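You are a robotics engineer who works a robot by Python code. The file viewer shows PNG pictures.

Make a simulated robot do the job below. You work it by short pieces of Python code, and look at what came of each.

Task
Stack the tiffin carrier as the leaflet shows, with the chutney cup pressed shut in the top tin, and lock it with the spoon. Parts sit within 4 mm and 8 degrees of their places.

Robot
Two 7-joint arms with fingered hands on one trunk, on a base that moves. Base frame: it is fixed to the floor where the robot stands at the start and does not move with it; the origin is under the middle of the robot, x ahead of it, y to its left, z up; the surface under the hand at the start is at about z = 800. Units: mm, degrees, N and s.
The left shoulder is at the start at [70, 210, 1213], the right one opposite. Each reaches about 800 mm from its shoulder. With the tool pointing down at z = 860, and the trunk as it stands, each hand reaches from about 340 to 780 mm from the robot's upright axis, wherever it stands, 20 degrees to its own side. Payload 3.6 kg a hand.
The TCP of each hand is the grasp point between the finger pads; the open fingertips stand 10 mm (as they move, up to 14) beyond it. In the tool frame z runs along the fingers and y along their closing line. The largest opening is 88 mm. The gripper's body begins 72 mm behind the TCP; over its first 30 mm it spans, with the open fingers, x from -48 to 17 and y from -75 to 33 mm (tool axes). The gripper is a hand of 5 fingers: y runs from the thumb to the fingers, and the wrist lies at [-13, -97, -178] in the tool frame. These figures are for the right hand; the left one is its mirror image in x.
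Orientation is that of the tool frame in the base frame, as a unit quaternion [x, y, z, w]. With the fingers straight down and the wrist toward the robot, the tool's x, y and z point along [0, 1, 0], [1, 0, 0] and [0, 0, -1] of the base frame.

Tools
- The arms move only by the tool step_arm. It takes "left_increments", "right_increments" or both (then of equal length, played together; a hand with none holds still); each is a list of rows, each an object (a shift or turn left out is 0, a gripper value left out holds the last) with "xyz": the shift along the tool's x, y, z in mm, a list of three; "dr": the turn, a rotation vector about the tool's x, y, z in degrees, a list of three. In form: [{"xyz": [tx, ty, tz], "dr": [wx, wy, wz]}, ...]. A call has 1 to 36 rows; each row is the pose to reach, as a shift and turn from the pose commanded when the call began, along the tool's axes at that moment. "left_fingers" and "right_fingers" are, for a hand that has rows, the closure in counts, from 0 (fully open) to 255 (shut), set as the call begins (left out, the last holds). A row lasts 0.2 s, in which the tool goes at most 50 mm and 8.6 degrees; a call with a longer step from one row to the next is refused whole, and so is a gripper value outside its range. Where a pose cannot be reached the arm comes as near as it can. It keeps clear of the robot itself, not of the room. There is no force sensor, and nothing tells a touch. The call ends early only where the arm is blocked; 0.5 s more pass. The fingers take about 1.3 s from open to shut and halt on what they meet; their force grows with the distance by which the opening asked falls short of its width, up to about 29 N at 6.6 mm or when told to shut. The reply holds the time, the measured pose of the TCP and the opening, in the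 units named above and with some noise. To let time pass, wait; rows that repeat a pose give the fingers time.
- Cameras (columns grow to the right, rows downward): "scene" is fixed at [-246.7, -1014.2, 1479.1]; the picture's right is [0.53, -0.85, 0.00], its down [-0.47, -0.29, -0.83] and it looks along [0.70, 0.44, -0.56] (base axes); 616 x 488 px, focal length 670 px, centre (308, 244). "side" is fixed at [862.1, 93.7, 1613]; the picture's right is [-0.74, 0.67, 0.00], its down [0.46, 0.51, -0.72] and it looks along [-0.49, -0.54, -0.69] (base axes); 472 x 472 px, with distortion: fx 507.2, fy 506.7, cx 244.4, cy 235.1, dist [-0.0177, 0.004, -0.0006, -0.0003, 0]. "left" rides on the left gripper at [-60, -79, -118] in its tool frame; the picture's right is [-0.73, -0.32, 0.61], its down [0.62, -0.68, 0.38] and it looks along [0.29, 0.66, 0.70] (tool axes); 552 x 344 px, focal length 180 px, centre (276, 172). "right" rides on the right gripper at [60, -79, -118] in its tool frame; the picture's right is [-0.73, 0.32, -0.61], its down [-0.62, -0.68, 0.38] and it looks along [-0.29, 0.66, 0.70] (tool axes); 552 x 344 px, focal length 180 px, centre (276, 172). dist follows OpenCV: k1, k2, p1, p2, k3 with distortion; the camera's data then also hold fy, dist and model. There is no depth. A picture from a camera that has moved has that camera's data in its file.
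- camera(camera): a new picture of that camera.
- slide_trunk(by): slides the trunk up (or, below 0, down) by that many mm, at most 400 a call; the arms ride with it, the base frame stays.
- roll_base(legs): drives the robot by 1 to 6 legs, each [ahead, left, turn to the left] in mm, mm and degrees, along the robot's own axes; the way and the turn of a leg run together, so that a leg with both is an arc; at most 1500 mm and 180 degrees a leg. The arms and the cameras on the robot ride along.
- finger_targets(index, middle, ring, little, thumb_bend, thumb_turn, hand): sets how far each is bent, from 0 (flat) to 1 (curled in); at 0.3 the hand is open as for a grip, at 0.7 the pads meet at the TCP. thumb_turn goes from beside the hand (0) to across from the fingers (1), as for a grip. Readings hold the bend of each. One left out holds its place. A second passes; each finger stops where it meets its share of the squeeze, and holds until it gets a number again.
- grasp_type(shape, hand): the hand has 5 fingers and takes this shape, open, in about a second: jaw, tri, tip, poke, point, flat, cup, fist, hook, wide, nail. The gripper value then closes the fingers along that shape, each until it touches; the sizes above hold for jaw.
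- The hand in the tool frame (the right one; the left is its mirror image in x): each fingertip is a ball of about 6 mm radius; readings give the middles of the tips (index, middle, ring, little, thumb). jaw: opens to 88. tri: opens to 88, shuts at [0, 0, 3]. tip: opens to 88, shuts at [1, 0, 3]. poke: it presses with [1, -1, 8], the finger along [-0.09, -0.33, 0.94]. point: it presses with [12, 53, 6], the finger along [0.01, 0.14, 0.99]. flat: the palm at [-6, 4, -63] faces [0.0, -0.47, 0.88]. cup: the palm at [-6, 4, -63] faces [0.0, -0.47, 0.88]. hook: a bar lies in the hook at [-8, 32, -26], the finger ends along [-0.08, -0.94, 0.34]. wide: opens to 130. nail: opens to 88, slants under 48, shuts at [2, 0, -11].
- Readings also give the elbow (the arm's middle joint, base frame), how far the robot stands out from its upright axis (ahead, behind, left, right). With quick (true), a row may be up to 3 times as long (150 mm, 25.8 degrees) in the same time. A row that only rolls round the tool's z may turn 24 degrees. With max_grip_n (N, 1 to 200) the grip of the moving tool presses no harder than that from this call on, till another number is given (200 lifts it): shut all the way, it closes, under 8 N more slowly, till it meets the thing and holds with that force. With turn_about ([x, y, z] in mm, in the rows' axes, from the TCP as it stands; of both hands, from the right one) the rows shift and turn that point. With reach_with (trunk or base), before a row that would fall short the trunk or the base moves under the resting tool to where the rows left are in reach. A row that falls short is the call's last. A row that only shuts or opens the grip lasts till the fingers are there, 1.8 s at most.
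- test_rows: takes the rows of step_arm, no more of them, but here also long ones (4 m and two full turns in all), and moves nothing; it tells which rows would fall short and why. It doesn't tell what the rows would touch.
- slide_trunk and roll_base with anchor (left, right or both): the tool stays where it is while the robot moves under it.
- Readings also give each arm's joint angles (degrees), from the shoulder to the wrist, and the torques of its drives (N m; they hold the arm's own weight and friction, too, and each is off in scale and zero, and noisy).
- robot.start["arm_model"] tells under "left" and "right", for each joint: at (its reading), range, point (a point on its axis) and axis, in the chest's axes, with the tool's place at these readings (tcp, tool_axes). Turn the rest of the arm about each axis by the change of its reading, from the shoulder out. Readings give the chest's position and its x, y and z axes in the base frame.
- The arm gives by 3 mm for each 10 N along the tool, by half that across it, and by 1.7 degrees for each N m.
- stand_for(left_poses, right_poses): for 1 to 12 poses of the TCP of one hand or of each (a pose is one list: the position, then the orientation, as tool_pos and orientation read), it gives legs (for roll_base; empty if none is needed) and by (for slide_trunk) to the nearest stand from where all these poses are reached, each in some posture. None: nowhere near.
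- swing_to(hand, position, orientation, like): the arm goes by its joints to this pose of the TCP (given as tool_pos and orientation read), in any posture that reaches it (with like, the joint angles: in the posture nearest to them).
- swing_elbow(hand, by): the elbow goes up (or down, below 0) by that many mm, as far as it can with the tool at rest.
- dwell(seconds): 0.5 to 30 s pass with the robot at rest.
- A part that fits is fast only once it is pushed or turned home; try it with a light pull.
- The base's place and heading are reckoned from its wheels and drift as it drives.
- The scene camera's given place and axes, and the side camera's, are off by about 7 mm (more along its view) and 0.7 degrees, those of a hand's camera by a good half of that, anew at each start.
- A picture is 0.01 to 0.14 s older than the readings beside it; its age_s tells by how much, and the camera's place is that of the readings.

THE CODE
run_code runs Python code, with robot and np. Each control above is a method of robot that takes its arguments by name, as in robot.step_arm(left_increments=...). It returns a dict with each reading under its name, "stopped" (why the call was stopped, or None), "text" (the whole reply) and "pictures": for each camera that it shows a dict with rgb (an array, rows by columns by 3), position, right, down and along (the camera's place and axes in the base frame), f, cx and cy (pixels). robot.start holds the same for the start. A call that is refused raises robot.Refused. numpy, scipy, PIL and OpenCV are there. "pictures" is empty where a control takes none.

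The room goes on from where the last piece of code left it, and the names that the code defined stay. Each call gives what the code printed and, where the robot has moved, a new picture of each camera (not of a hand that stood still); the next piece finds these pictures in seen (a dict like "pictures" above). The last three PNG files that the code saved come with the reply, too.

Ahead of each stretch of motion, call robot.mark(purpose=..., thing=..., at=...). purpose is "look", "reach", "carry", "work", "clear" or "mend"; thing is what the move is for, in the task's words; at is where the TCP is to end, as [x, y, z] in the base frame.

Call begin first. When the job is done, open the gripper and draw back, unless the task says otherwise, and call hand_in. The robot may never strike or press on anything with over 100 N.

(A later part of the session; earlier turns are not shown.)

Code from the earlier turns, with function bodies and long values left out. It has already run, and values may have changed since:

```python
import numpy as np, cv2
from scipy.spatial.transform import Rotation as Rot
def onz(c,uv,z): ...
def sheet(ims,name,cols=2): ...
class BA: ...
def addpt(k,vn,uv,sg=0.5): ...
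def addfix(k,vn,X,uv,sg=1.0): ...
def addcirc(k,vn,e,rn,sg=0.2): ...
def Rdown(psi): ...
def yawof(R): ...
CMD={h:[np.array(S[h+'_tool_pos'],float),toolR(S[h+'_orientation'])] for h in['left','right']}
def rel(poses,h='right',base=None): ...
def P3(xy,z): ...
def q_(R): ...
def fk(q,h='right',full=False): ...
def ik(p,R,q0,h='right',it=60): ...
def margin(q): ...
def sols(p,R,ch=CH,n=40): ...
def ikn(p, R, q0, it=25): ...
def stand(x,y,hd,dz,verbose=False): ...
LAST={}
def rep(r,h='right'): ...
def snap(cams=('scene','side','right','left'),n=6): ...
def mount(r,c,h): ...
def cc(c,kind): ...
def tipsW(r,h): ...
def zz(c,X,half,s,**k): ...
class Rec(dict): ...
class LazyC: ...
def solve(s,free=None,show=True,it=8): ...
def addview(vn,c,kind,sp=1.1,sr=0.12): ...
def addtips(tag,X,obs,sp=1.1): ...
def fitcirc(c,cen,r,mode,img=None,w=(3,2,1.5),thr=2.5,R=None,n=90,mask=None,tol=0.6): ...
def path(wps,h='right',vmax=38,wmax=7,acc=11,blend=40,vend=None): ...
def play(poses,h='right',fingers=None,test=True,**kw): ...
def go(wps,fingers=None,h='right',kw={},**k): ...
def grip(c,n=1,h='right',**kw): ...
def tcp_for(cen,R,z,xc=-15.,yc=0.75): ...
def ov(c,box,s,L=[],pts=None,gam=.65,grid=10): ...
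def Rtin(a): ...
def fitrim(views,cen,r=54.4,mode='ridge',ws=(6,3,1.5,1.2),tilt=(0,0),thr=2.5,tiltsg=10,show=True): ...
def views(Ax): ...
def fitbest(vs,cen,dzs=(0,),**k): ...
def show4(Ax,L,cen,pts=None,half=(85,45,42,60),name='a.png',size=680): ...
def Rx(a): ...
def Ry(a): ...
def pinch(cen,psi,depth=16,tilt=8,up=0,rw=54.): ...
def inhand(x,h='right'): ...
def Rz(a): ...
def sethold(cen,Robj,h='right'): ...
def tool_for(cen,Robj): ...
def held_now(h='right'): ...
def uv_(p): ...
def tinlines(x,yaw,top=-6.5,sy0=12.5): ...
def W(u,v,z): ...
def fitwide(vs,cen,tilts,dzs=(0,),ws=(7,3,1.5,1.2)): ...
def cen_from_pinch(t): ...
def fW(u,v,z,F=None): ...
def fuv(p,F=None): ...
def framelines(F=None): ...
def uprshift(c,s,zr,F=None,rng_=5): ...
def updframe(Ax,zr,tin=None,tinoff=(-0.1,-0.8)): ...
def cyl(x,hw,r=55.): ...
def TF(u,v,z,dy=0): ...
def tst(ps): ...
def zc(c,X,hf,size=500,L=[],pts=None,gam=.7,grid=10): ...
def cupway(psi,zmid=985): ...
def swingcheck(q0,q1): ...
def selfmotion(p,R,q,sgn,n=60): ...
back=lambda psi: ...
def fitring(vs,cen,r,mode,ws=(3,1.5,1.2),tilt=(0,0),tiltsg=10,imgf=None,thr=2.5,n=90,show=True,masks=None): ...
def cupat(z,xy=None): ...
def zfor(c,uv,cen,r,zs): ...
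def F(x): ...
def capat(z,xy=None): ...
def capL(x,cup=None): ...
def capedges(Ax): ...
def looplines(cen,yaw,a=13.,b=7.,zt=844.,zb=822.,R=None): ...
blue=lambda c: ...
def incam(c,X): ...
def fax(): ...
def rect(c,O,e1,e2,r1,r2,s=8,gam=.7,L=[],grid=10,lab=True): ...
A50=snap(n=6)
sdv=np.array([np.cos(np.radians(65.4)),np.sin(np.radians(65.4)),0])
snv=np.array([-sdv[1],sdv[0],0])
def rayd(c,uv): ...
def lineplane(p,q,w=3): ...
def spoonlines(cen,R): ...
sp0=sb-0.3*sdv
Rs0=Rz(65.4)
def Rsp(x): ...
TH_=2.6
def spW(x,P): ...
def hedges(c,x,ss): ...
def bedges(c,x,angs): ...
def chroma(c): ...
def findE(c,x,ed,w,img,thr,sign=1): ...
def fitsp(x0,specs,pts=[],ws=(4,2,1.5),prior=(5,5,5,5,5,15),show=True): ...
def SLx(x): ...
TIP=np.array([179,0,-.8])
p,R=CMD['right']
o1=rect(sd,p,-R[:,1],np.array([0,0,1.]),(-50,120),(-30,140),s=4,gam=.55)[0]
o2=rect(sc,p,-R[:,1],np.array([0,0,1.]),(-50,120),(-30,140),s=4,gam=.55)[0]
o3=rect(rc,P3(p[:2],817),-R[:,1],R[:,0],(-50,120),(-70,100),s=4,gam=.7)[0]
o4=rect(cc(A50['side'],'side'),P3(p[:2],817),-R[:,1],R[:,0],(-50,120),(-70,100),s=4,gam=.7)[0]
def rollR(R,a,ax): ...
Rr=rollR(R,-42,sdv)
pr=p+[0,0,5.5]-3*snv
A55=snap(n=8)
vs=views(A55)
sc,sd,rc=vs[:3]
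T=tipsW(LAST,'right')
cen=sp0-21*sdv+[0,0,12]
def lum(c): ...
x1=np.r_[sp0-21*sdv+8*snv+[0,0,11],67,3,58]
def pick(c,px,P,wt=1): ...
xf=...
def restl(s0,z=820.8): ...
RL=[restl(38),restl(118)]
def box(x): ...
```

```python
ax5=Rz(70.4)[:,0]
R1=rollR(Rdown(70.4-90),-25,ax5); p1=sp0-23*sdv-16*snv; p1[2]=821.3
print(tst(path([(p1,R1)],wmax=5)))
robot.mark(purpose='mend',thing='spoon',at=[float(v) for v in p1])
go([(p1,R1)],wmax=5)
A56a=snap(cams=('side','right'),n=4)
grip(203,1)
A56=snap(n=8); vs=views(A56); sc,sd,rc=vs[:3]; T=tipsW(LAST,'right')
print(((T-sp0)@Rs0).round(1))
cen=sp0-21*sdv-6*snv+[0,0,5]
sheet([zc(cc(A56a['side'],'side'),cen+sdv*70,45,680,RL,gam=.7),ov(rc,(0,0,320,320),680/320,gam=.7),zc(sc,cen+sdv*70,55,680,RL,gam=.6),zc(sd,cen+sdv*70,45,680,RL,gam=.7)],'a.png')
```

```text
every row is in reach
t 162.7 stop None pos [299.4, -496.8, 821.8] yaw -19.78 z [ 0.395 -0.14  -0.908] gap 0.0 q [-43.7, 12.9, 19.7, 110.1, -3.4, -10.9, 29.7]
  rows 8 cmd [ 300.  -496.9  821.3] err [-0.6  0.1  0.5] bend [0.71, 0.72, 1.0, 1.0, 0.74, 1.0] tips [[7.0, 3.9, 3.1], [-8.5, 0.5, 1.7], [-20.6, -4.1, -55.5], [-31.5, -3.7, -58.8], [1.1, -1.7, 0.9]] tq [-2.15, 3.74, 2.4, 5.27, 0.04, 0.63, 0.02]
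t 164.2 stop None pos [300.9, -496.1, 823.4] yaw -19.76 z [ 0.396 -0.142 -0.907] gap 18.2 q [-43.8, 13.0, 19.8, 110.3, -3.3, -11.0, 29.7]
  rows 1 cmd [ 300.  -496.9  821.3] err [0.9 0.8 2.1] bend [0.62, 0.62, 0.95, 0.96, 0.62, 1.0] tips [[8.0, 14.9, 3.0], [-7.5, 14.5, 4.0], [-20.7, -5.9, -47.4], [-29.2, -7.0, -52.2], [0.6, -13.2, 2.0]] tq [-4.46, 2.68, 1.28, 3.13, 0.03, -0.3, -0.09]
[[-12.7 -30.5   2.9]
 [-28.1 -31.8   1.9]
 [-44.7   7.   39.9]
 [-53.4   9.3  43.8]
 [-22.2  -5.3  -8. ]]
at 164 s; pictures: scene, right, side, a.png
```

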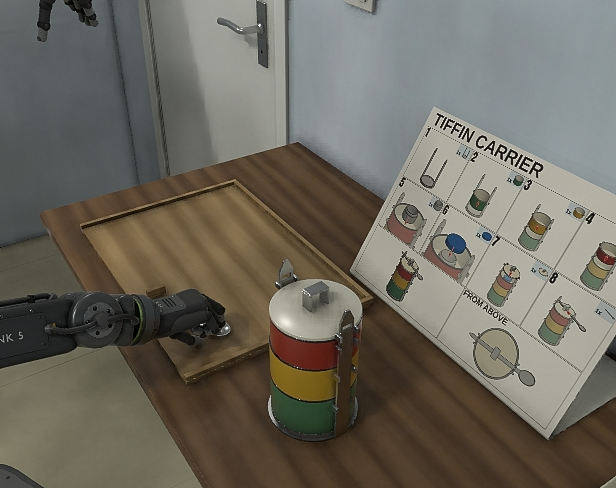

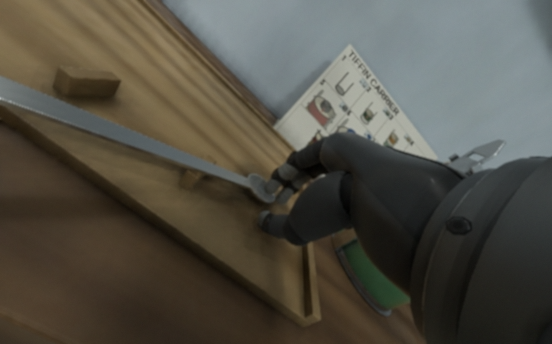

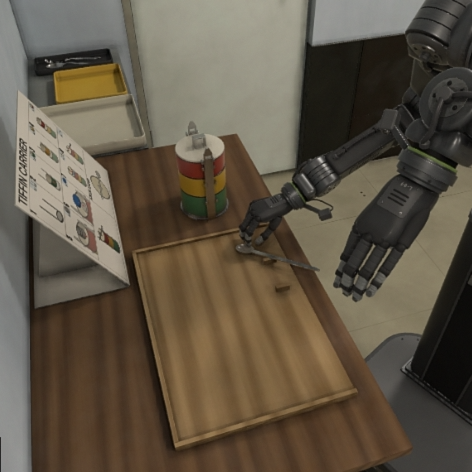

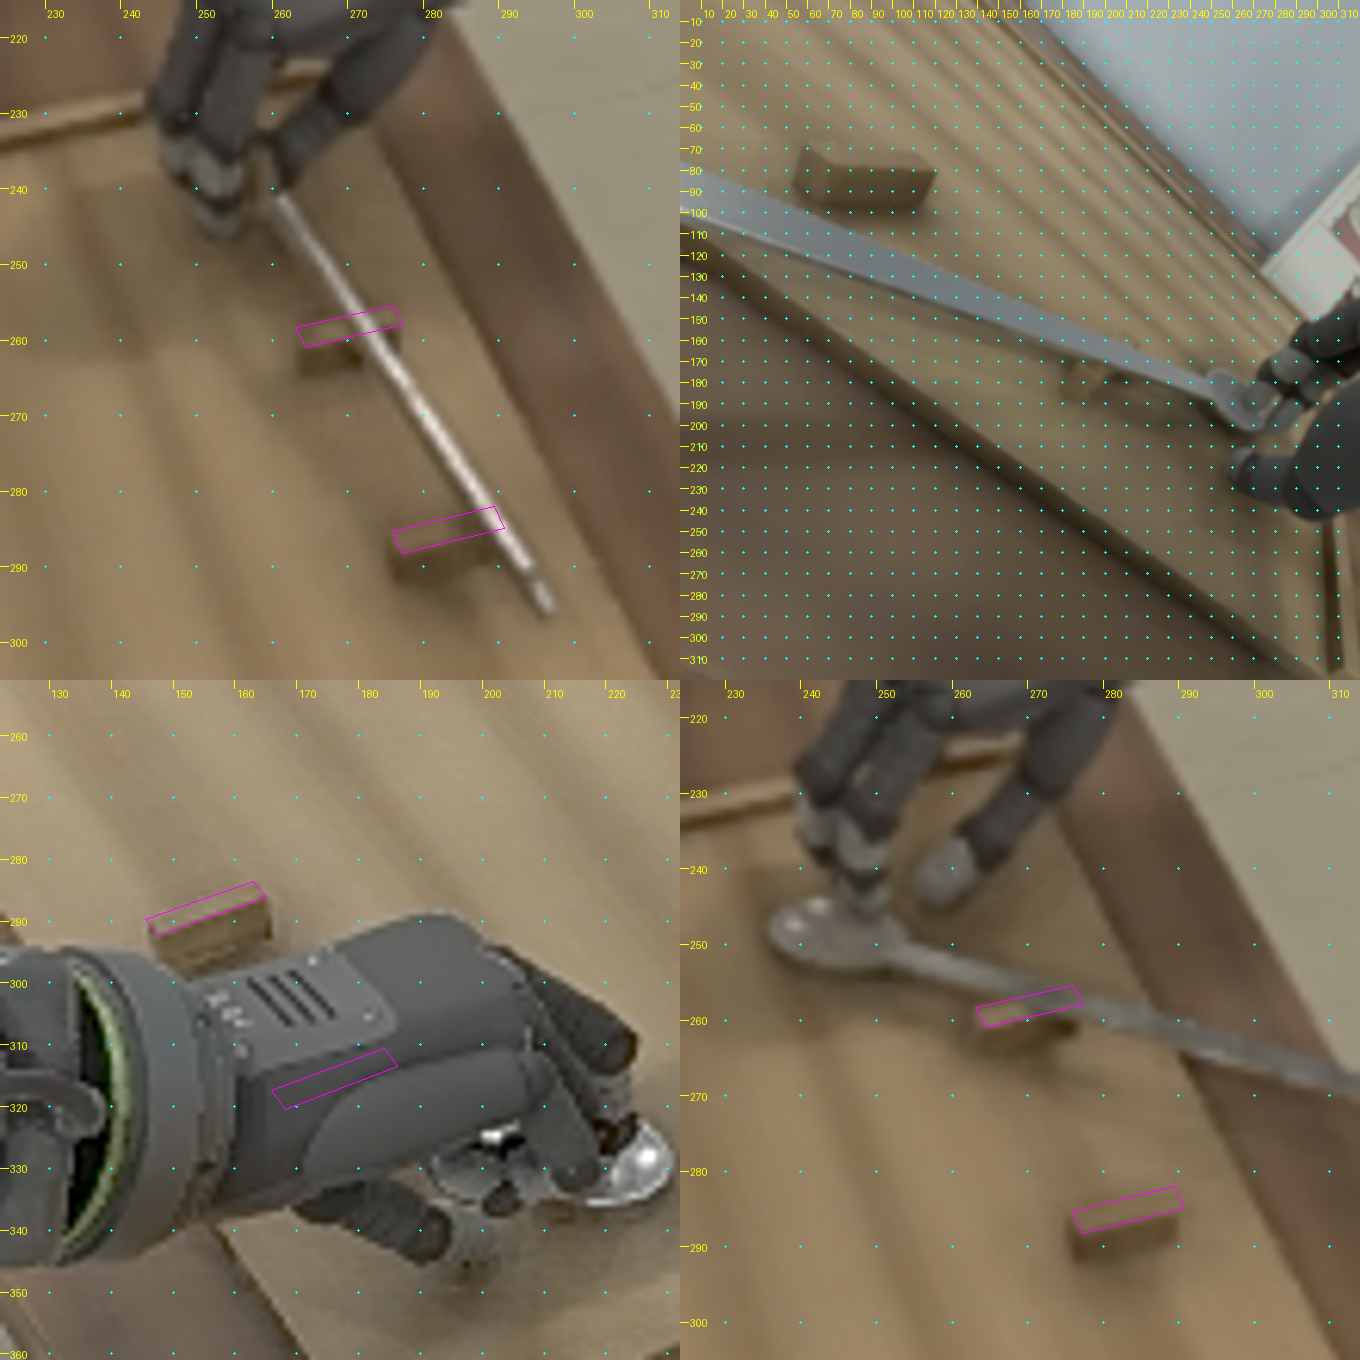

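```python
print(((onz(sd,(244,248),820)-sp0)@Rs0).round(1),((onz(sd,(319,270),826)-sp0)@Rs0).round(1))
b0=onz(sd,(244,248),820); t0=onz(sd,(319,270),826); yw=np.degrees(np.arctan2(*(t0-b0)[[1,0]])); print(yw,np.linalg.norm(t0-b0))
x1=np.r_[b0,yw,-2,0]
xg,Eg=fitsp(x1,[(rc,lambda c,x:hedges(c,x,np.arange(26,160,5)),chroma(rc),4,1,2,1),(sd,lambda c,x:hedges(c,x,np.arange(26,166,5)),chroma(sd),3,1,.4,1),(sd,lambda c,x:bedges(c,x,np.arange(150,340,15)),chroma(sd),3,1,.4,1),(sc,lambda c,x:bedges(c,x,np.arange(100,220,15)),chroma(sc),3,1,.4,1)],pts=[],ws=(6,3,1.5),prior=(5,5,5,5,5,10))
for s in (0,40,59,70,139,179): print('  ',s,((spW(xg,[[s,0,-1.3]])[0]-sp0)@Rs0).round(1))
print('tips in spoon frame',((T-xg[:3])@Rsp(xg)).round(1))
sheet([zc(rc,xg[:3],45,680,SLx(xg),T,gam=.6),ov(rc,(0,0,300,300),680/300,box(xg)+RL,gam=.7),zc(sc,xg[:3],25,680,SLx(xg),T,gam=.6),zc(sd,spW(xg,[[80,0,0]])[0],52,680,SLx(xg)+RL,T,gam=.7)],'a.png')
```

```text
[ -9.3 -43.7  -4. ] [105.8  84.4   2. ]
113.46115533356998 172.26029799638192
spoon [ 327.51 -496.16  816.3   109.26   -6.98   -0.25] n 94 rms 0.88
   0 [-10.7 -40.5  -9. ]
   40 [ 17.9 -13.   -4.1]
   59 [31.5  0.  -1.8]
   70 [39.4  7.6 -0.5]
   139 [88.7 55.1  7.9]
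   179 [117.4  82.6  12.8]
tips in spoon frame [[ 7.   8.5  9.9]
 [-5.1 18.3 10.3]
 [14.4 57.6 46.5]
 [10.2 65.3 50.9]
 [16.2 33.4 -2.1]]
at 164 s; pictures: a.png
```

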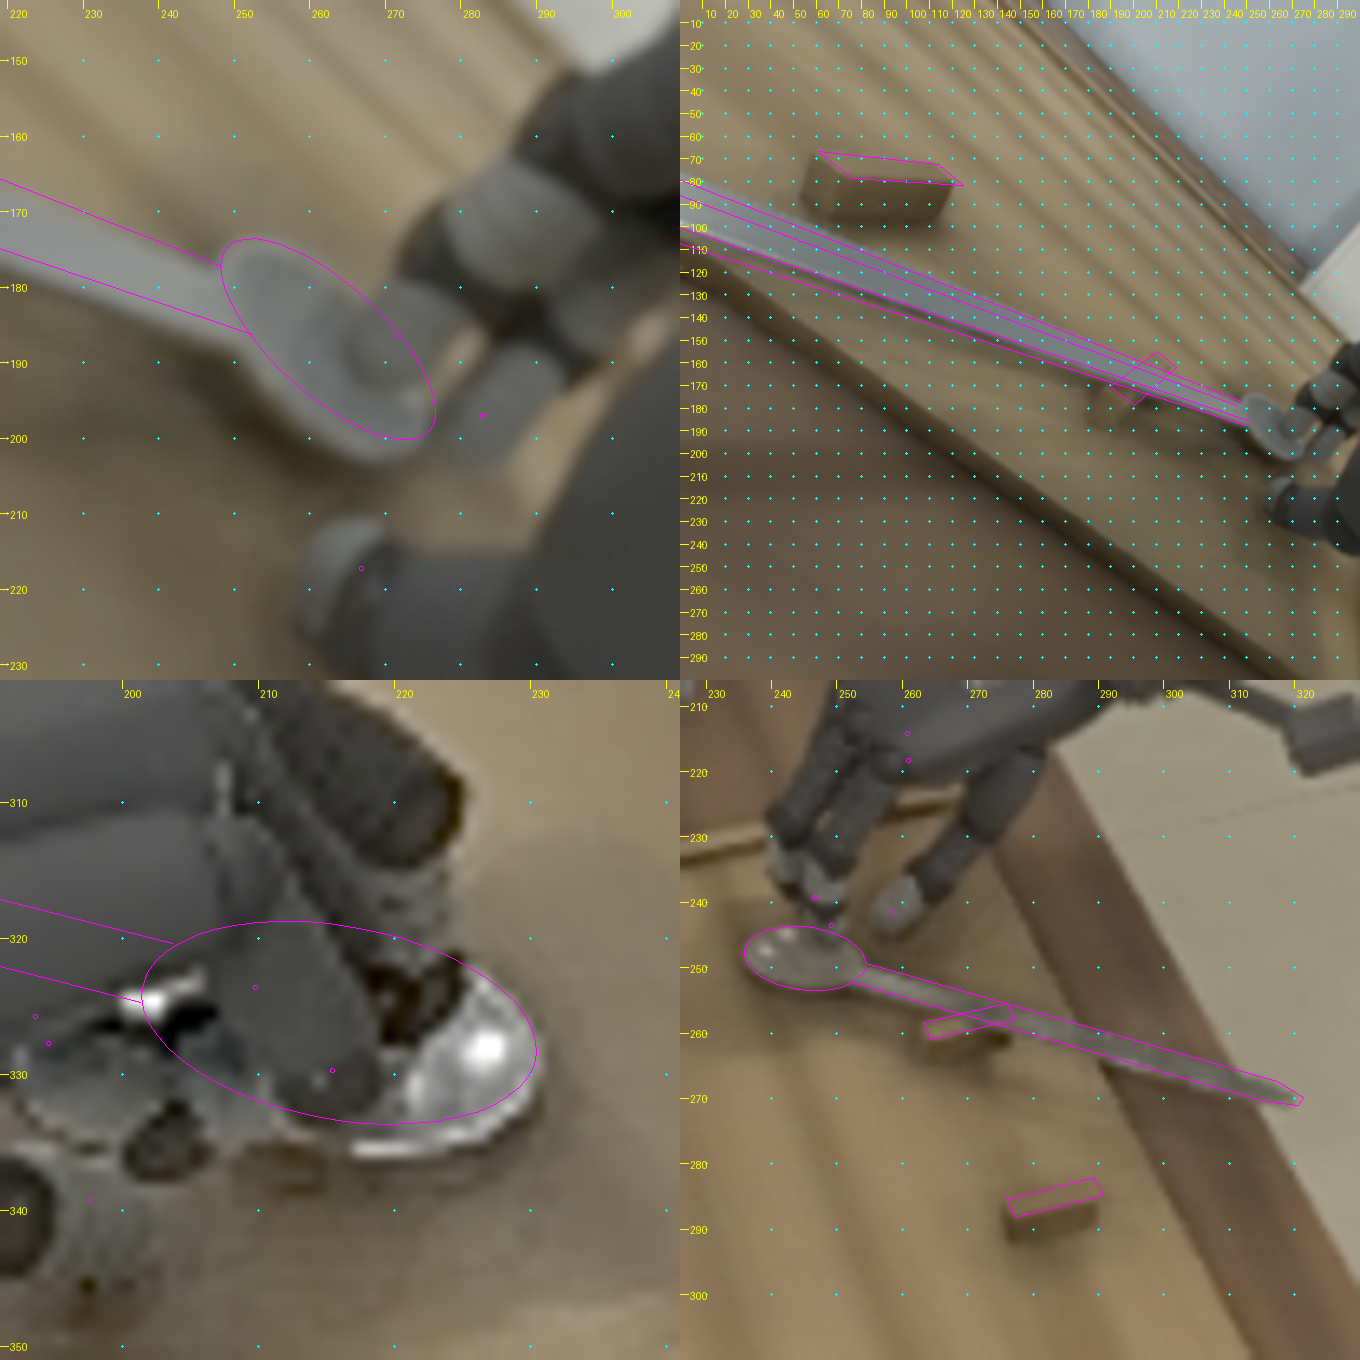

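```python
RT=np.diag([1.,-1,-1])   # tool axes in the spoon's frame
def graspfor(x,s=34.5,up=1.0):
    Rg=Rz(x[3])@Ry(x[4])@RT; c=np.array(x[:3])+(Rz(x[3])@Ry(x[4]))@np.array([s,0,-1.3+up]); return c-Rg@np.array([0,0,2.9]),Rg
pg,Rg=graspfor(xg); print(pg,Rg.round(2))
ph=pg+[0,0,19]
w=[(p1+[0,0,20],R1,14),(ph+[0,0,5],Rg),(ph,Rg,10)]
print(tst(path(w,blend=12)))
robot.mark(purpose='mend',thing='spoon',at=[float(v) for v in ph])
go(w,blend=12)
A57=snap(n=8); vs=views(A57); sc,sd,rc=vs[:3]; T=tipsW(LAST,'right')
xh_,Eg=fitsp(xg,[(rc,lambda c,x:hedges(c,x,np.arange(26,160,5)),chroma(rc),4,1,1.5,1),(rc,lambda c,x:bedges(c,x,np.arange(20,100,12)),chroma(rc),3,1,1,1),(sd,lambda c,x:hedges(c,x,np.arange(56,166,5)),chroma(sd),3,1,.4,1),(sd,lambda c,x:bedges(c,x,np.arange(150,340,15)),chroma(sd),3,1,.4,1),(sc,lambda c,x:bedges(c,x,np.arange(100,220,15)),chroma(sc),3,1,.4,1)],pts=[],ws=(5,3,1.5),prior=(5,5,5,5,5,5))
print('tips in spoon frame',((T-xh_[:3])@Rsp(xh_)).round(1))
sheet([zc(rc,spW(xh_,[[30,0,0]])[0],55,680,SLx(xh_)+RL,T,gam=.6),ov(rc,(0,0,300,300),680/300,SLx(xh_)+RL,gam=.7),zc(sc,xh_[:3],30,680,SLx(xh_),T,gam=.6),zc(sd,spW(xh_,[[80,0,0]])[0],52,680,SLx(xh_)+RL,T,gam=.7)],'a.png')
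```

```text
[ 316.31787322 -464.1301066   823.07734147] [[-0.33  0.94 -0.04]
 [ 0.94  0.33  0.11]
 [ 0.12  0.   -0.99]]
every row is in reach
t 167.6 stop None pos [316.1, -464.6, 842.5] yaw 19.49 z [-0.04   0.116 -0.992] gap 17.3 q [-42.4, 83.3, -12.2, 109.2, 36.0, -4.9, 36.4]
  rows 11 cmd [ 316.3 -464.1  842.1] err [-0.2 -0.5  0.4] bend [0.62, 0.62, 0.95, 0.96, 0.62, 1.0] tips [[8.0, 14.9, 3.0], [-7.5, 14.5, 4.0], [-20.7, -5.9, -47.4], [-29.2, -7.0, -52.2], [1.0, -15.5, 3.4]] tq [2.3, 7.49, 3.88, 2.04, -0.04, 0.38, 0.01]
spoon [ 326.83 -497.45  814.65  108.42   -8.36   -5.38] n 122 rms 0.48
tips in spoon frame [[ 46.4 -16.7  17.8]
 [ 30.9 -16.5  17.2]
 [ 18.5  -1.4  70.6]
 [ 10.1  -0.9  75.6]
 [ 38.9  13.5  20.5]]
at 168 s; pictures: scene, right, side, a.png
```

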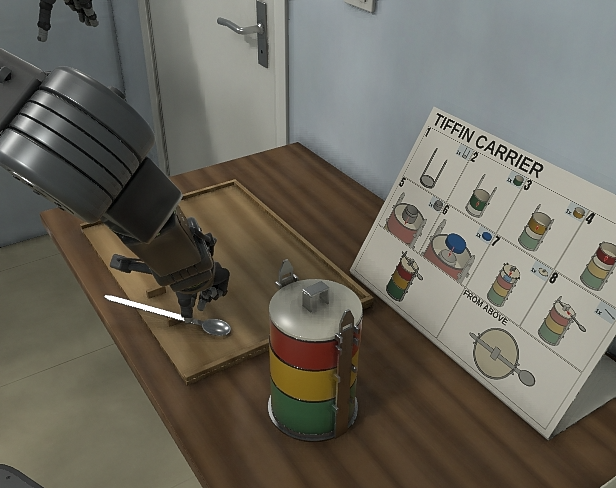

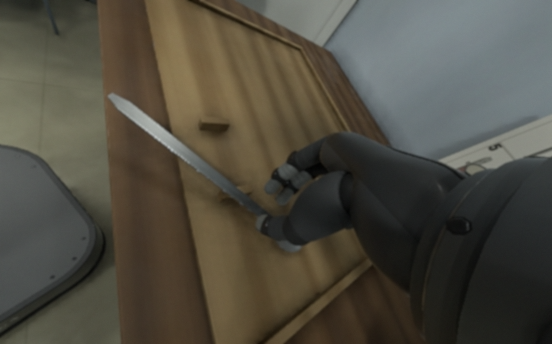

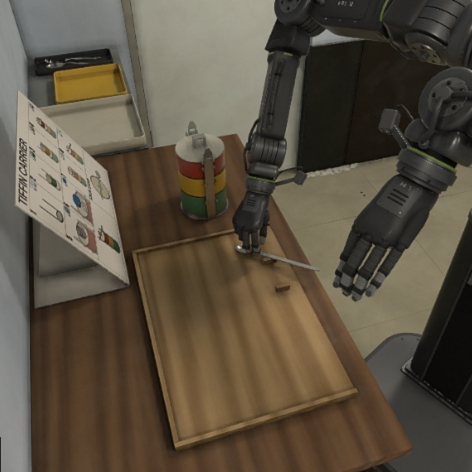

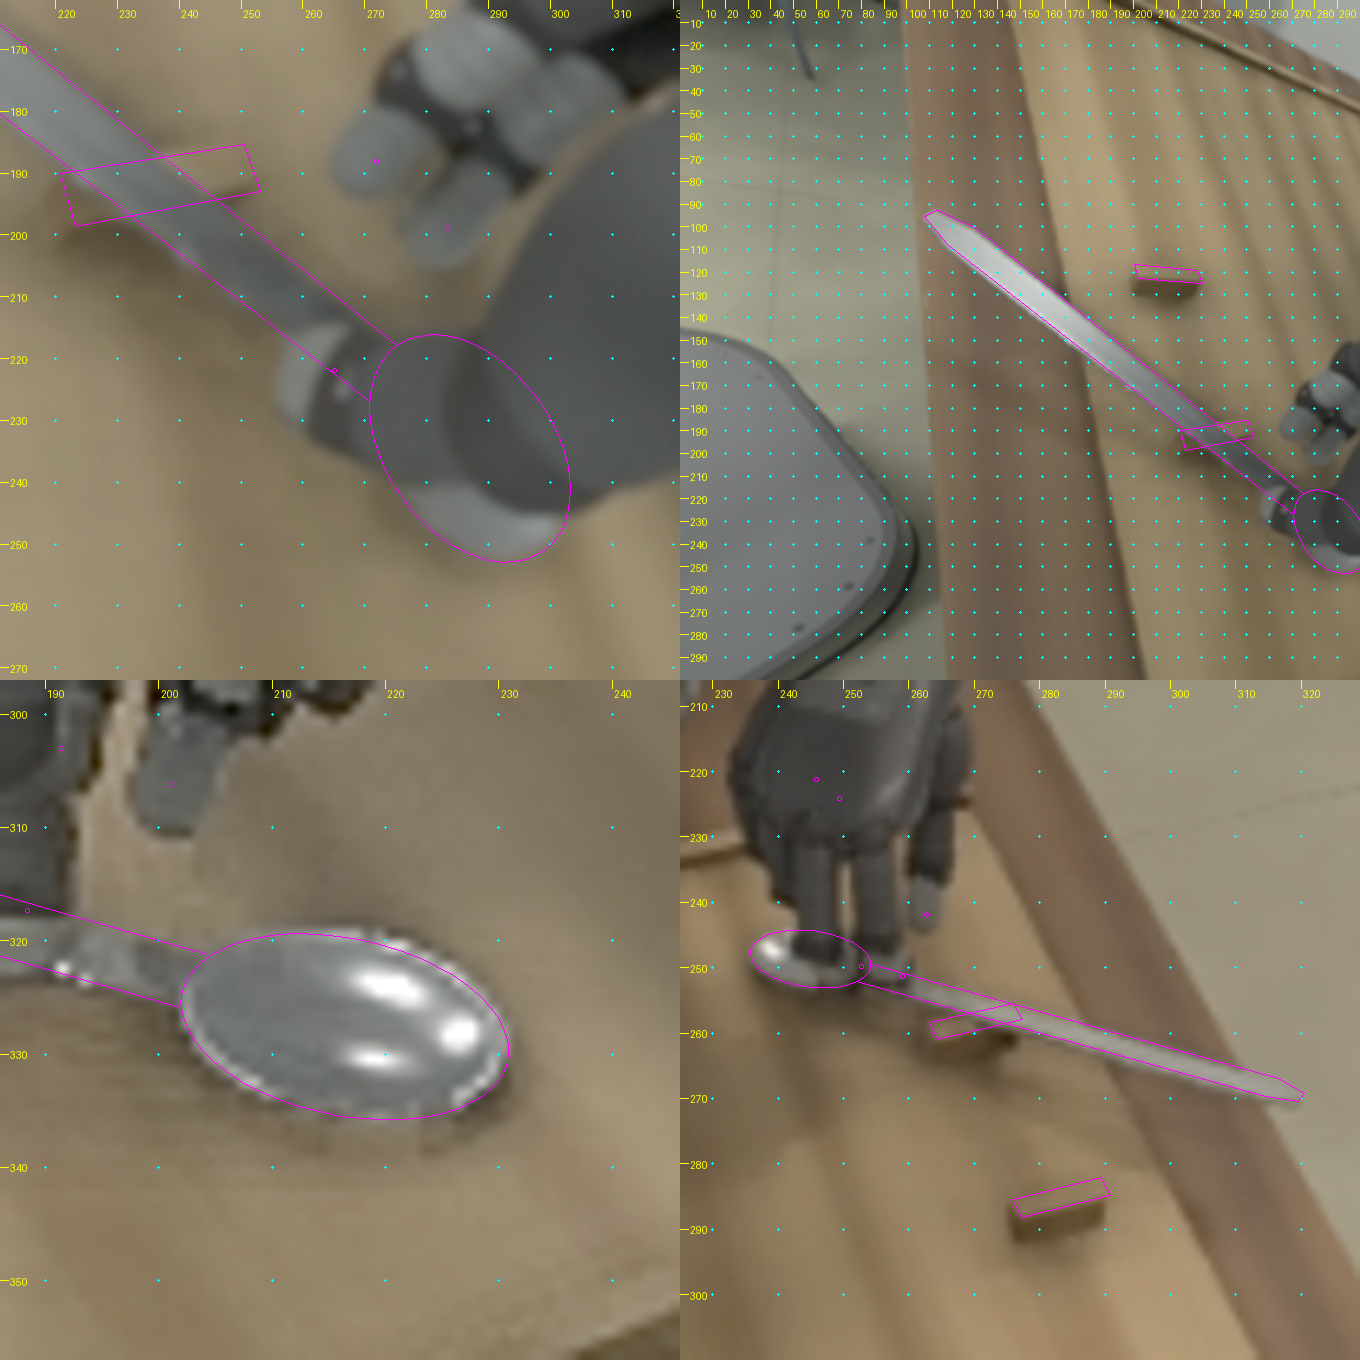

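```python
A57=snap(cams=('scene','side','right'),n=12); vs=views(A57); sc,sd,rc=vs[:3]
x0=xh_.copy(); x0[5]=-7.8
specs=[(rc,lambda c,x:hedges(c,x,np.arange(50,164,4)),chroma(rc),4,1,1.2,1),(sd,lambda c,x:hedges(c,x,np.arange(76,166,4)),chroma(sd),3,1,.4,1),(sc,lambda c,x:hedges(c,x,np.arange(70,166,4)),lum(sc),10,1,.5,1),(sc,lambda c,x:bedges(c,x,np.arange(30,330,12)),lum(sc),5,1,.5,1)]
xi,E=fitsp(x0,specs,ws=(3,2),prior=(3,3,3,3,3,1))
xi2,E=fitsp(x0,specs[1:],ws=(3,2),prior=(3,3,3,3,3,1))
for x in (xh_,xi,xi2):
    Q=(spW(x,[[s,0,-TH_] for s in np.arange(50,80,.25)])-sp0)@Rs0; j=np.argmin(np.abs(Q[:,0]-34)); print('underside at rest edge',50+j*.25,Q[j]+[0,0,824],'neck mid',spW(x,[[34.5,0,-1.3]])[0].round(1))
    print('  rest corner',((RL[0][0]-x[:3])@Rsp(x)).round(1))
sheet([zc(rc,spW(xi,[[160,0,0]])[0],35,680,SLx(xi),gam=.8),zc(rc,spW(xi,[[45,0,0]])[0],45,680,SLx(xi)+box(xi)+RL,gam=.6),zc(sc,spW(xi,[[80,0,0]])[0],70,680,SLx(xi)+RL,gam=.7),zc(sd,spW(xi,[[80,0,0]])[0],50,680,SLx(xi)+RL,gam=.7)],'a.png')
rs=[robot.camera(camera='side') for i in range(10)]
print([k for k in rs[0].keys()][:6])
```

```text
spoon [ 326.82 -497.1   815.38  108.52   -8.02   -7.85] n 171 rms 0.5
spoon [ 326.77 -497.22  815.54  108.55   -7.86   -7.78] n 114 rms 0.47
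underside at rest edge 63.5 [ 34.06649629   2.37599413 821.31504868] neck mid [ 316.1 -464.8  818.4]
  rest corner [ 52.3 -12.   -2.6]
underside at rest edge 63.0 [ 34.03867397   2.22630695 821.61746522] neck mid [ 316.1 -464.5  818.9]
  rest corner [ 51.9 -11.8  -3.5]
underside at rest edge 63.25 [ 34.0818516    2.42560045 821.64219942] neck mid [ 316.  -464.6  819. ]
  rest corner [ 51.9 -11.9  -3.5]
['stopped', 'text', 'taken', 'pictures']
at 168 s; pictures: a.png
```

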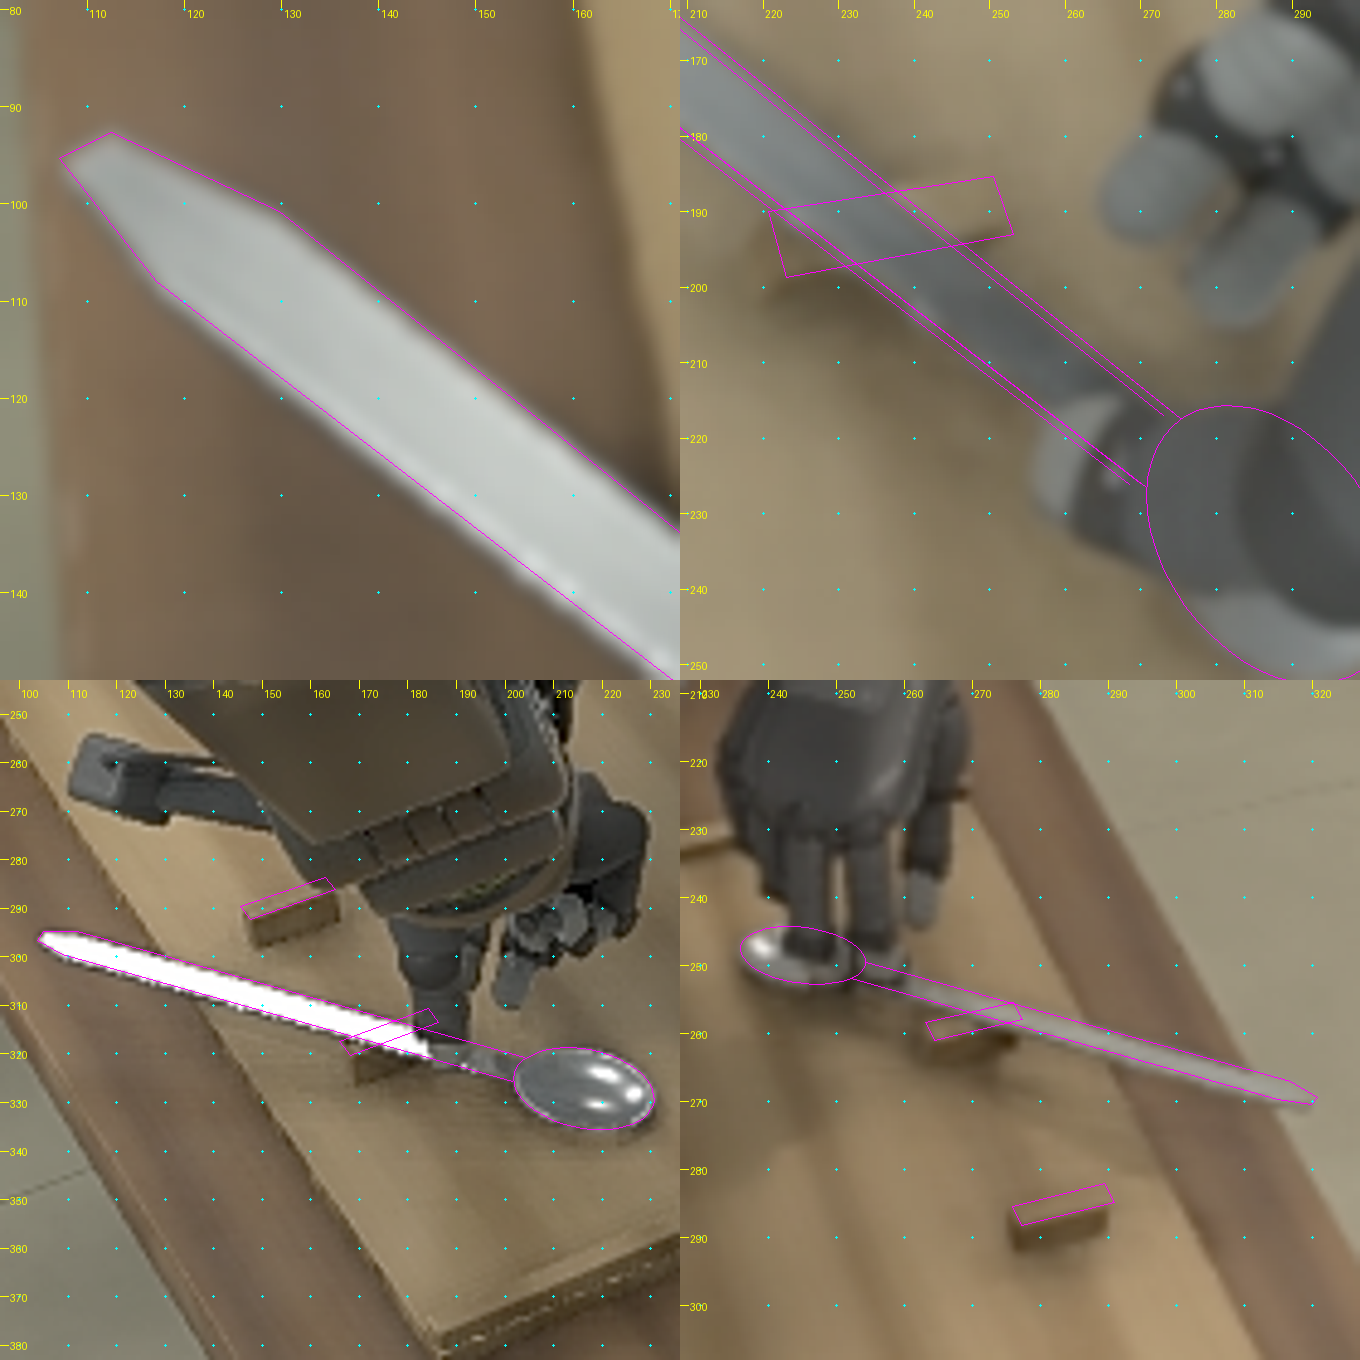

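```python
xs=xi.copy(); xs[2]-=0.1
Rg=Rz(xs[3])@Ry(xs[4])@Rx(-9.5)@RT
cg=spW(xs,[[35,0,-1.3+1.0]])[0]; pg=cg-Rg@np.array([0,0,2.9]); print(pg)
robot.mark(purpose='reach',thing='spoon',at=[float(v) for v in pg])
go([(pg,Rg,8)])
A58=snap(cams=('scene','side','right'),n=10); vs=views(A58); sc,sd,rc=vs[:3]; T=tipsW(LAST,'right')
print('tips in spoon frame',((T-xs[:3])@Rsp(xs)).round(1))
cg=spW(xs,[[35,0,0]])[0]
sheet([zc(rc,spW(xs,[[160,0,0]])[0],50,680,SLx(xs),gam=.8),zc(rc,cg,45,680,SLx(xs)+RL,T,gam=.6),zc(sc,cg,25,680,SLx(xs)+RL,T,gam=.7),zc(sd,cg,20,680,SLx(xs)+RL,T,gam=.7)],'a.png')
```

```text
[ 315.50442926 -464.71845309  822.6979506 ]
t 169.8 stop None pos [315.5, -466.8, 823.3] yaw 17.09 z [ 0.109  0.184 -0.977] gap 17.3 q [-43.0, 73.1, -10.9, 103.3, 31.8, 4.3, 32.5]
  rows 8 cmd [ 315.5 -464.7  822.7] err [-0.  -2.1  0.6] bend [0.62, 0.62, 0.95, 0.96, 0.62, 1.0] tips [[8.0, 14.9, 3.0], [-7.5, 14.5, 4.0], [-20.7, -5.9, -47.4], [-29.2, -7.0, -52.2], [1.0, -15.5, 3.4]] tq [1.09, 8.34, 3.59, 1.89, 0.07, 0.61, 0.0]
tips in spoon frame [[ 41.1 -14.4   1. ]
 [ 25.6 -14.   -0.1]
 [ 12.4   7.8  50.8]
 [  3.9   9.   55.5]
 [ 34.2  16.   -0.2]]
at 170 s; pictures: scene, right, side, a.png
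```

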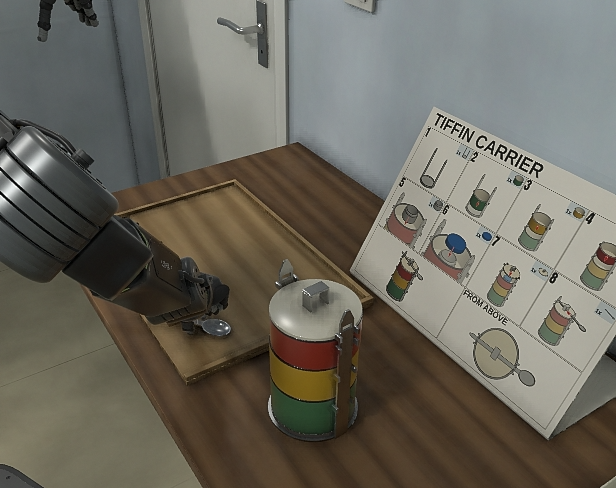

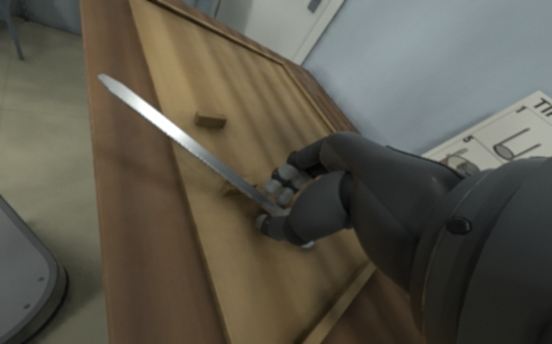

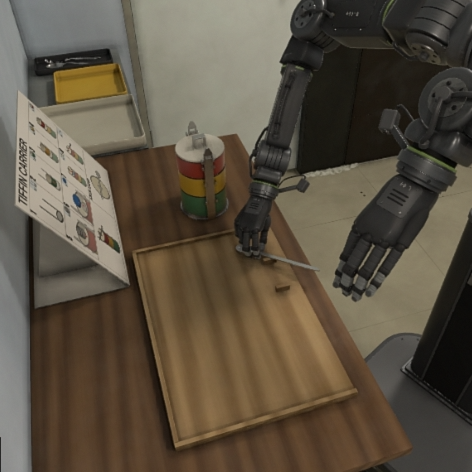

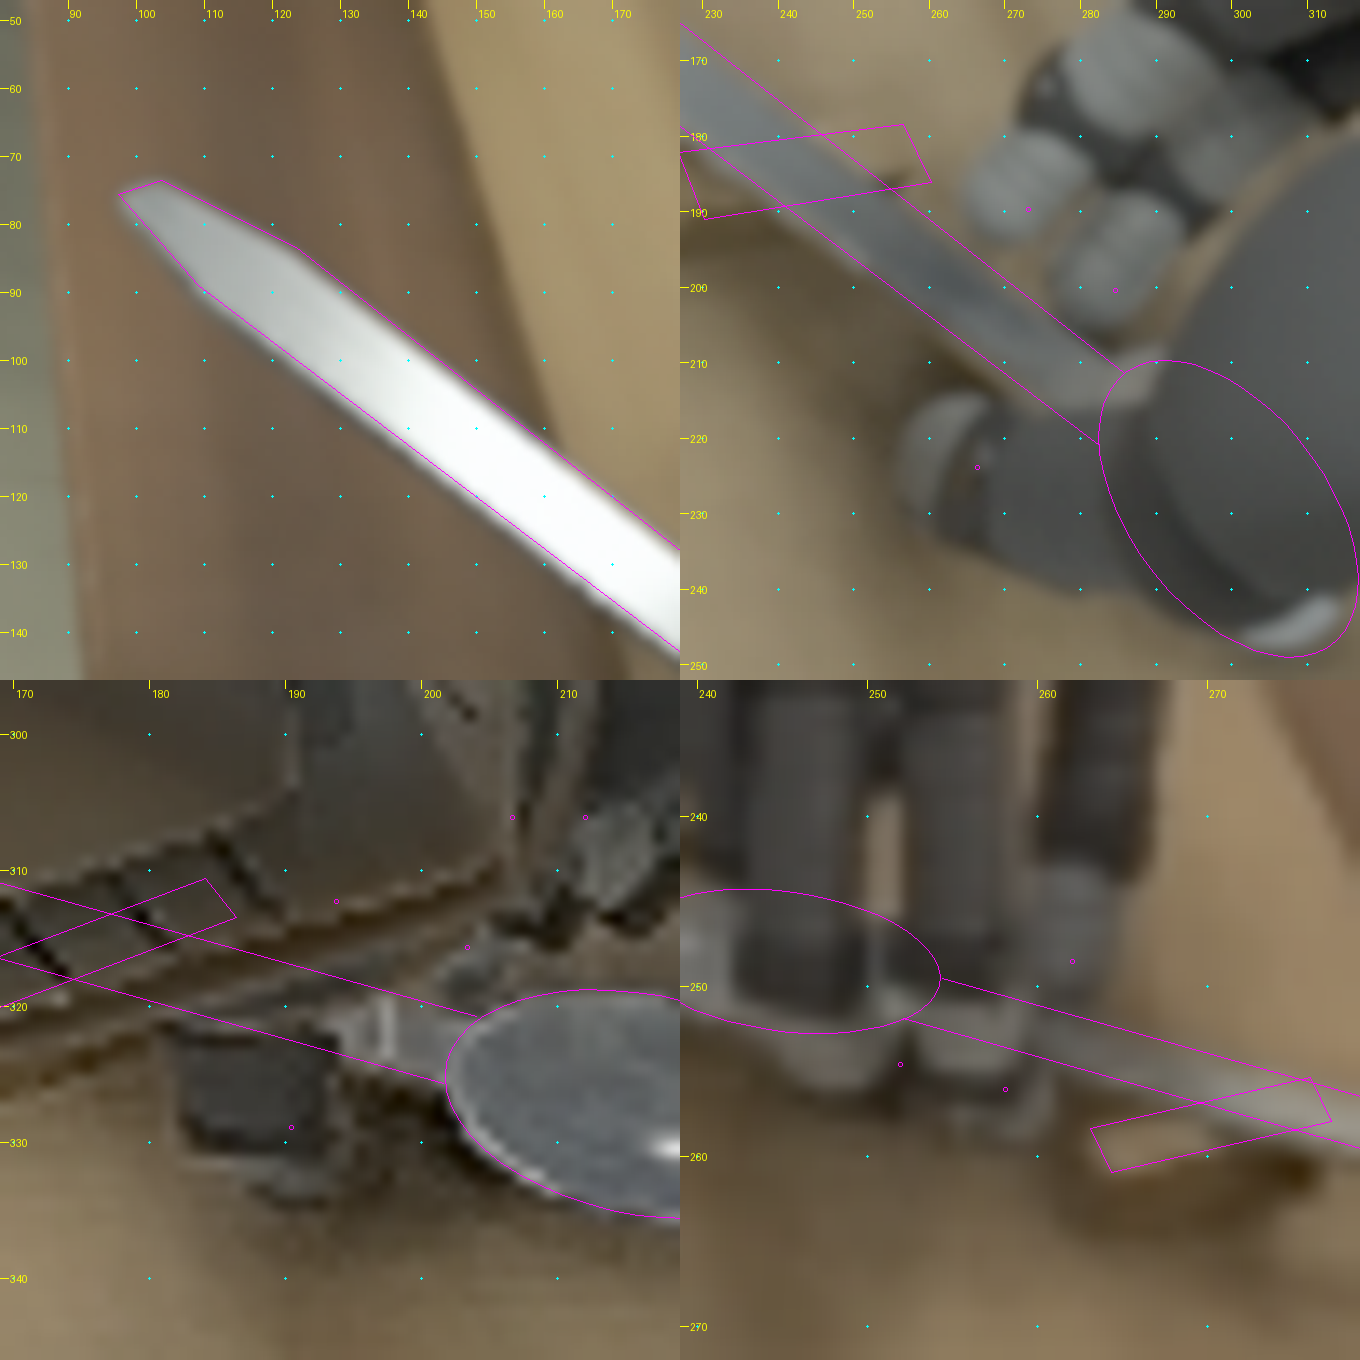

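```python
robot.mark(purpose='reach',thing='spoon',at=[float(v) for v in pg])
grip(255,1,max_grip_n=6)
A59=snap(cams=('scene','side','right'),n=10); vs=views(A59); sc,sd,rc=vs[:3]; T=tipsW(LAST,'right')
print('tips in spoon frame',((T-xs[:3])@Rsp(xs)).round(1))
sheet([zc(rc,spW(xs,[[160,0,0]])[0],50,680,SLx(xs),gam=.8),zc(rc,cg,45,680,SLx(xs)+RL,T,gam=.6),zc(sc,cg,35,680,SLx(xs)+RL,T,gam=.7),zc(sd,spW(xs,[[80,0,0]])[0],50,680,SLx(xs)+RL,T,gam=.7)],'a.png')
```

```text
t 171.2 stop None pos [315.3, -466.8, 823.3] yaw 17.09 z [ 0.109  0.184 -0.977] gap 5.4 q [-43.0, 73.1, -10.9, 103.3, 31.8, 4.3, 32.5]
  rows 1 cmd [ 315.5 -464.7  822.7] err [-0.2 -2.1  0.6] bend [0.67, 0.67, 0.98, 0.99, 0.67, 1.0] tips [[6.4, 9.0, 3.3], [-7.0, 7.5, 3.9], [-21.4, -5.0, -50.8], [-30.4, -6.3, -56.2], [-0.6, -8.9, 2.3]] tq [1.18, 7.82, 3.64, 2.04, 0.06, 0.57, -0.01]
tips in spoon frame [[39.6 -8.3  0.5]
 [26.2 -6.8 -0.1]
 [11.7  7.2 54.2]
 [ 2.7  8.6 59.5]
 [32.6  9.7  1. ]]
at 171 s; pictures: scene, right, side, a.png
```

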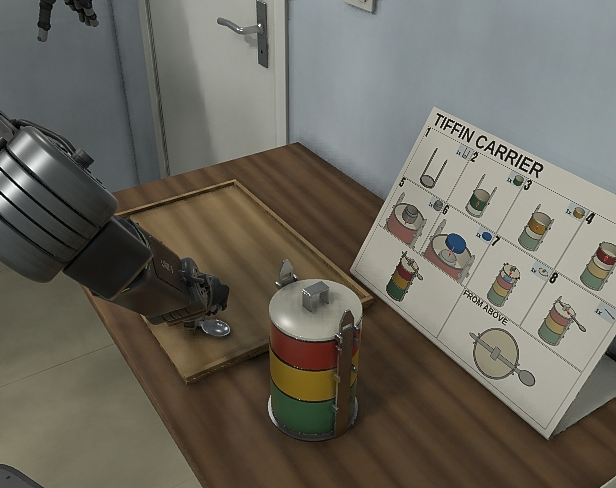

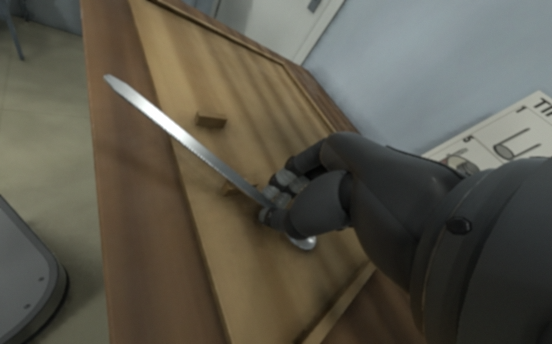

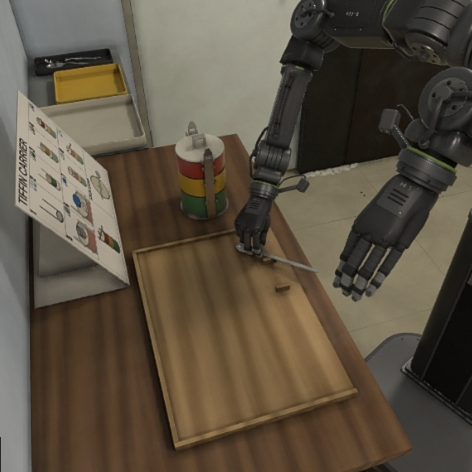

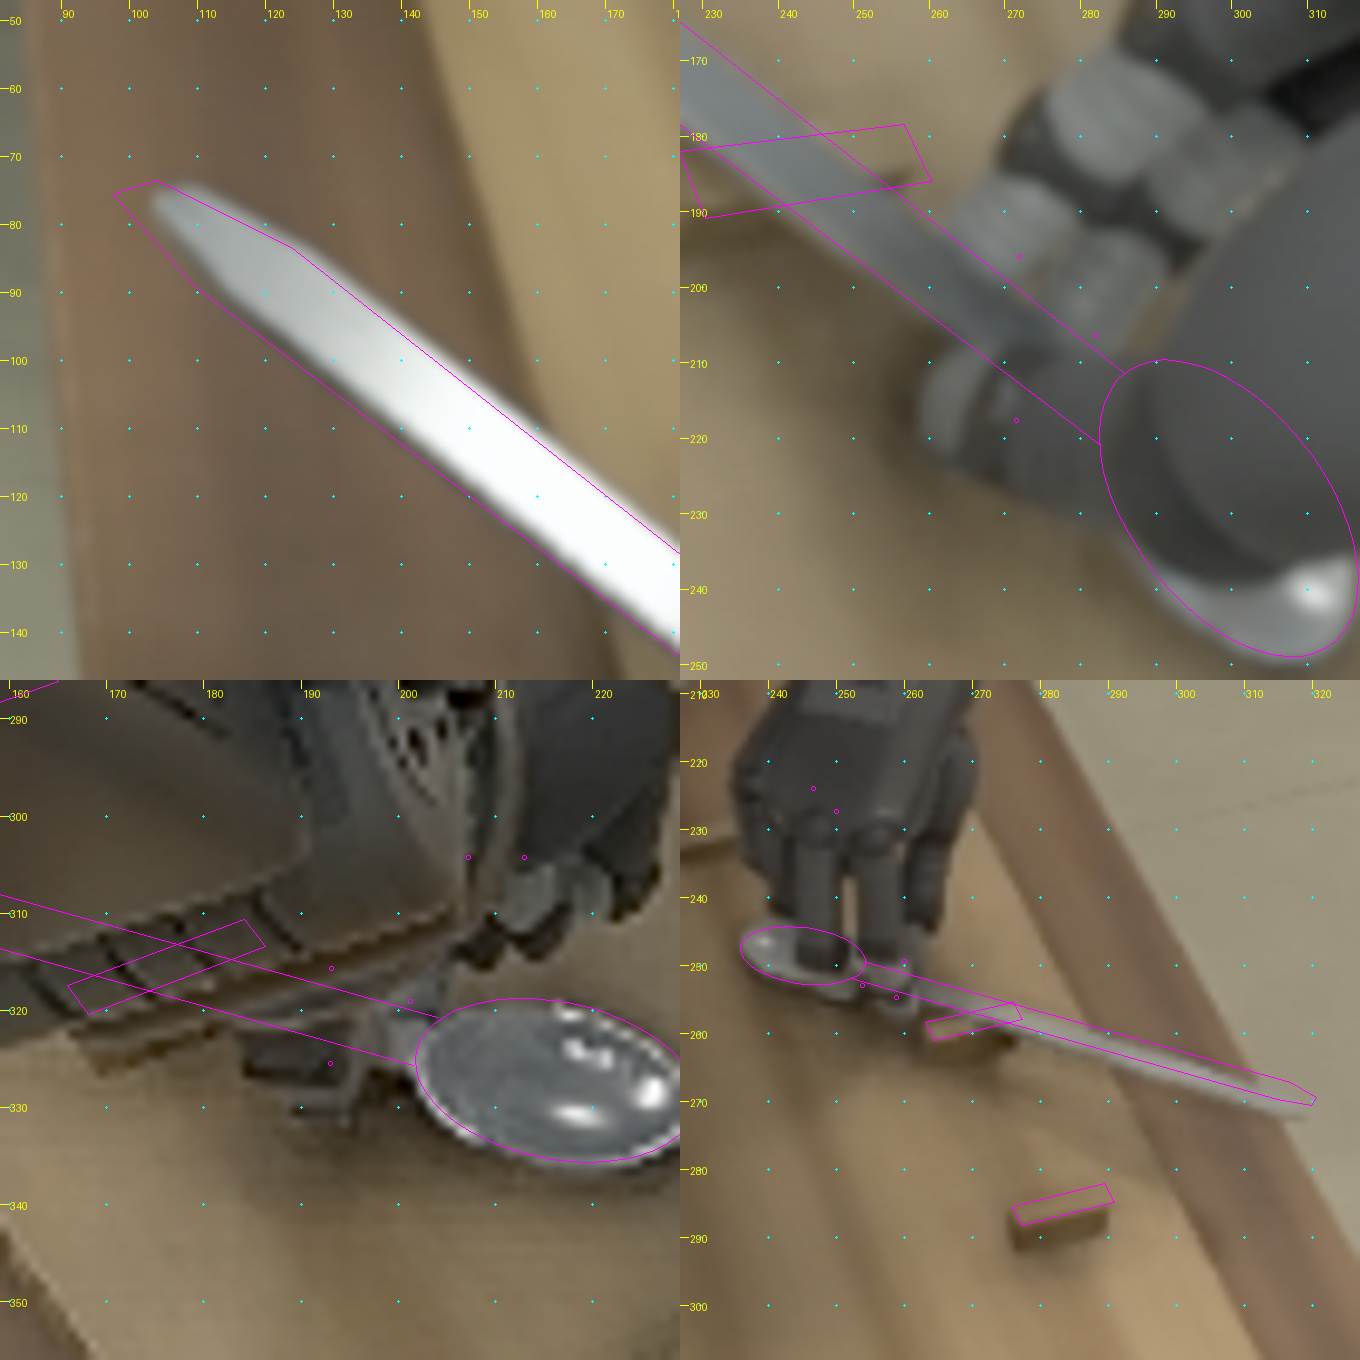

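```python
p2=pg+[0,0,26]
robot.mark(purpose='carry',thing='spoon',at=[float(v) for v in p2])
go([(p2,Rg,8)])
A60=snap(cams=('scene','side','right'),n=8); vs=views(A60); sc,sd,rc=vs[:3]; T=tipsW(LAST,'right')
x1=xs+[0,0,26,0,0,0]; cg=spW(x1,[[35,0,0]])[0]
r0=cc(A59['right'],'right')
sheet([ov(r0,(80,55,180,155),6.8,gam=.8),ov(rc,(80,55,180,155),6.8,gam=.8),zc(rc,cg,55,680,SLx(x1),T,gam=.6),zc(sd,spW(x1,[[80,0,0]])[0],50,680,SLx(x1)+RL,T,gam=.7)],'a.png')
```

```text
t 172.5 stop None pos [315.7, -463.3, 848.7] yaw 17.09 z [ 0.109  0.184 -0.977] gap 5.5 q [-55.7, 74.6, 2.8, 108.7, 33.2, 2.2, 32.8]
  rows 4 cmd [ 315.5 -464.7  848.7] err [0.2 1.4 0. ] bend [0.67, 0.67, 1.0, 1.0, 0.67, 1.0] tips [[6.4, 9.0, 3.3], [-7.0, 7.5, 3.9], [-21.2, -4.8, -55.3], [-30.8, -4.6, -58.9], [0.0, -9.8, 2.3]] tq [1.07, 6.52, 4.05, 2.5, 0.07, 0.68, 0.01]
at 173 s; pictures: scene, right, side, a.png
```

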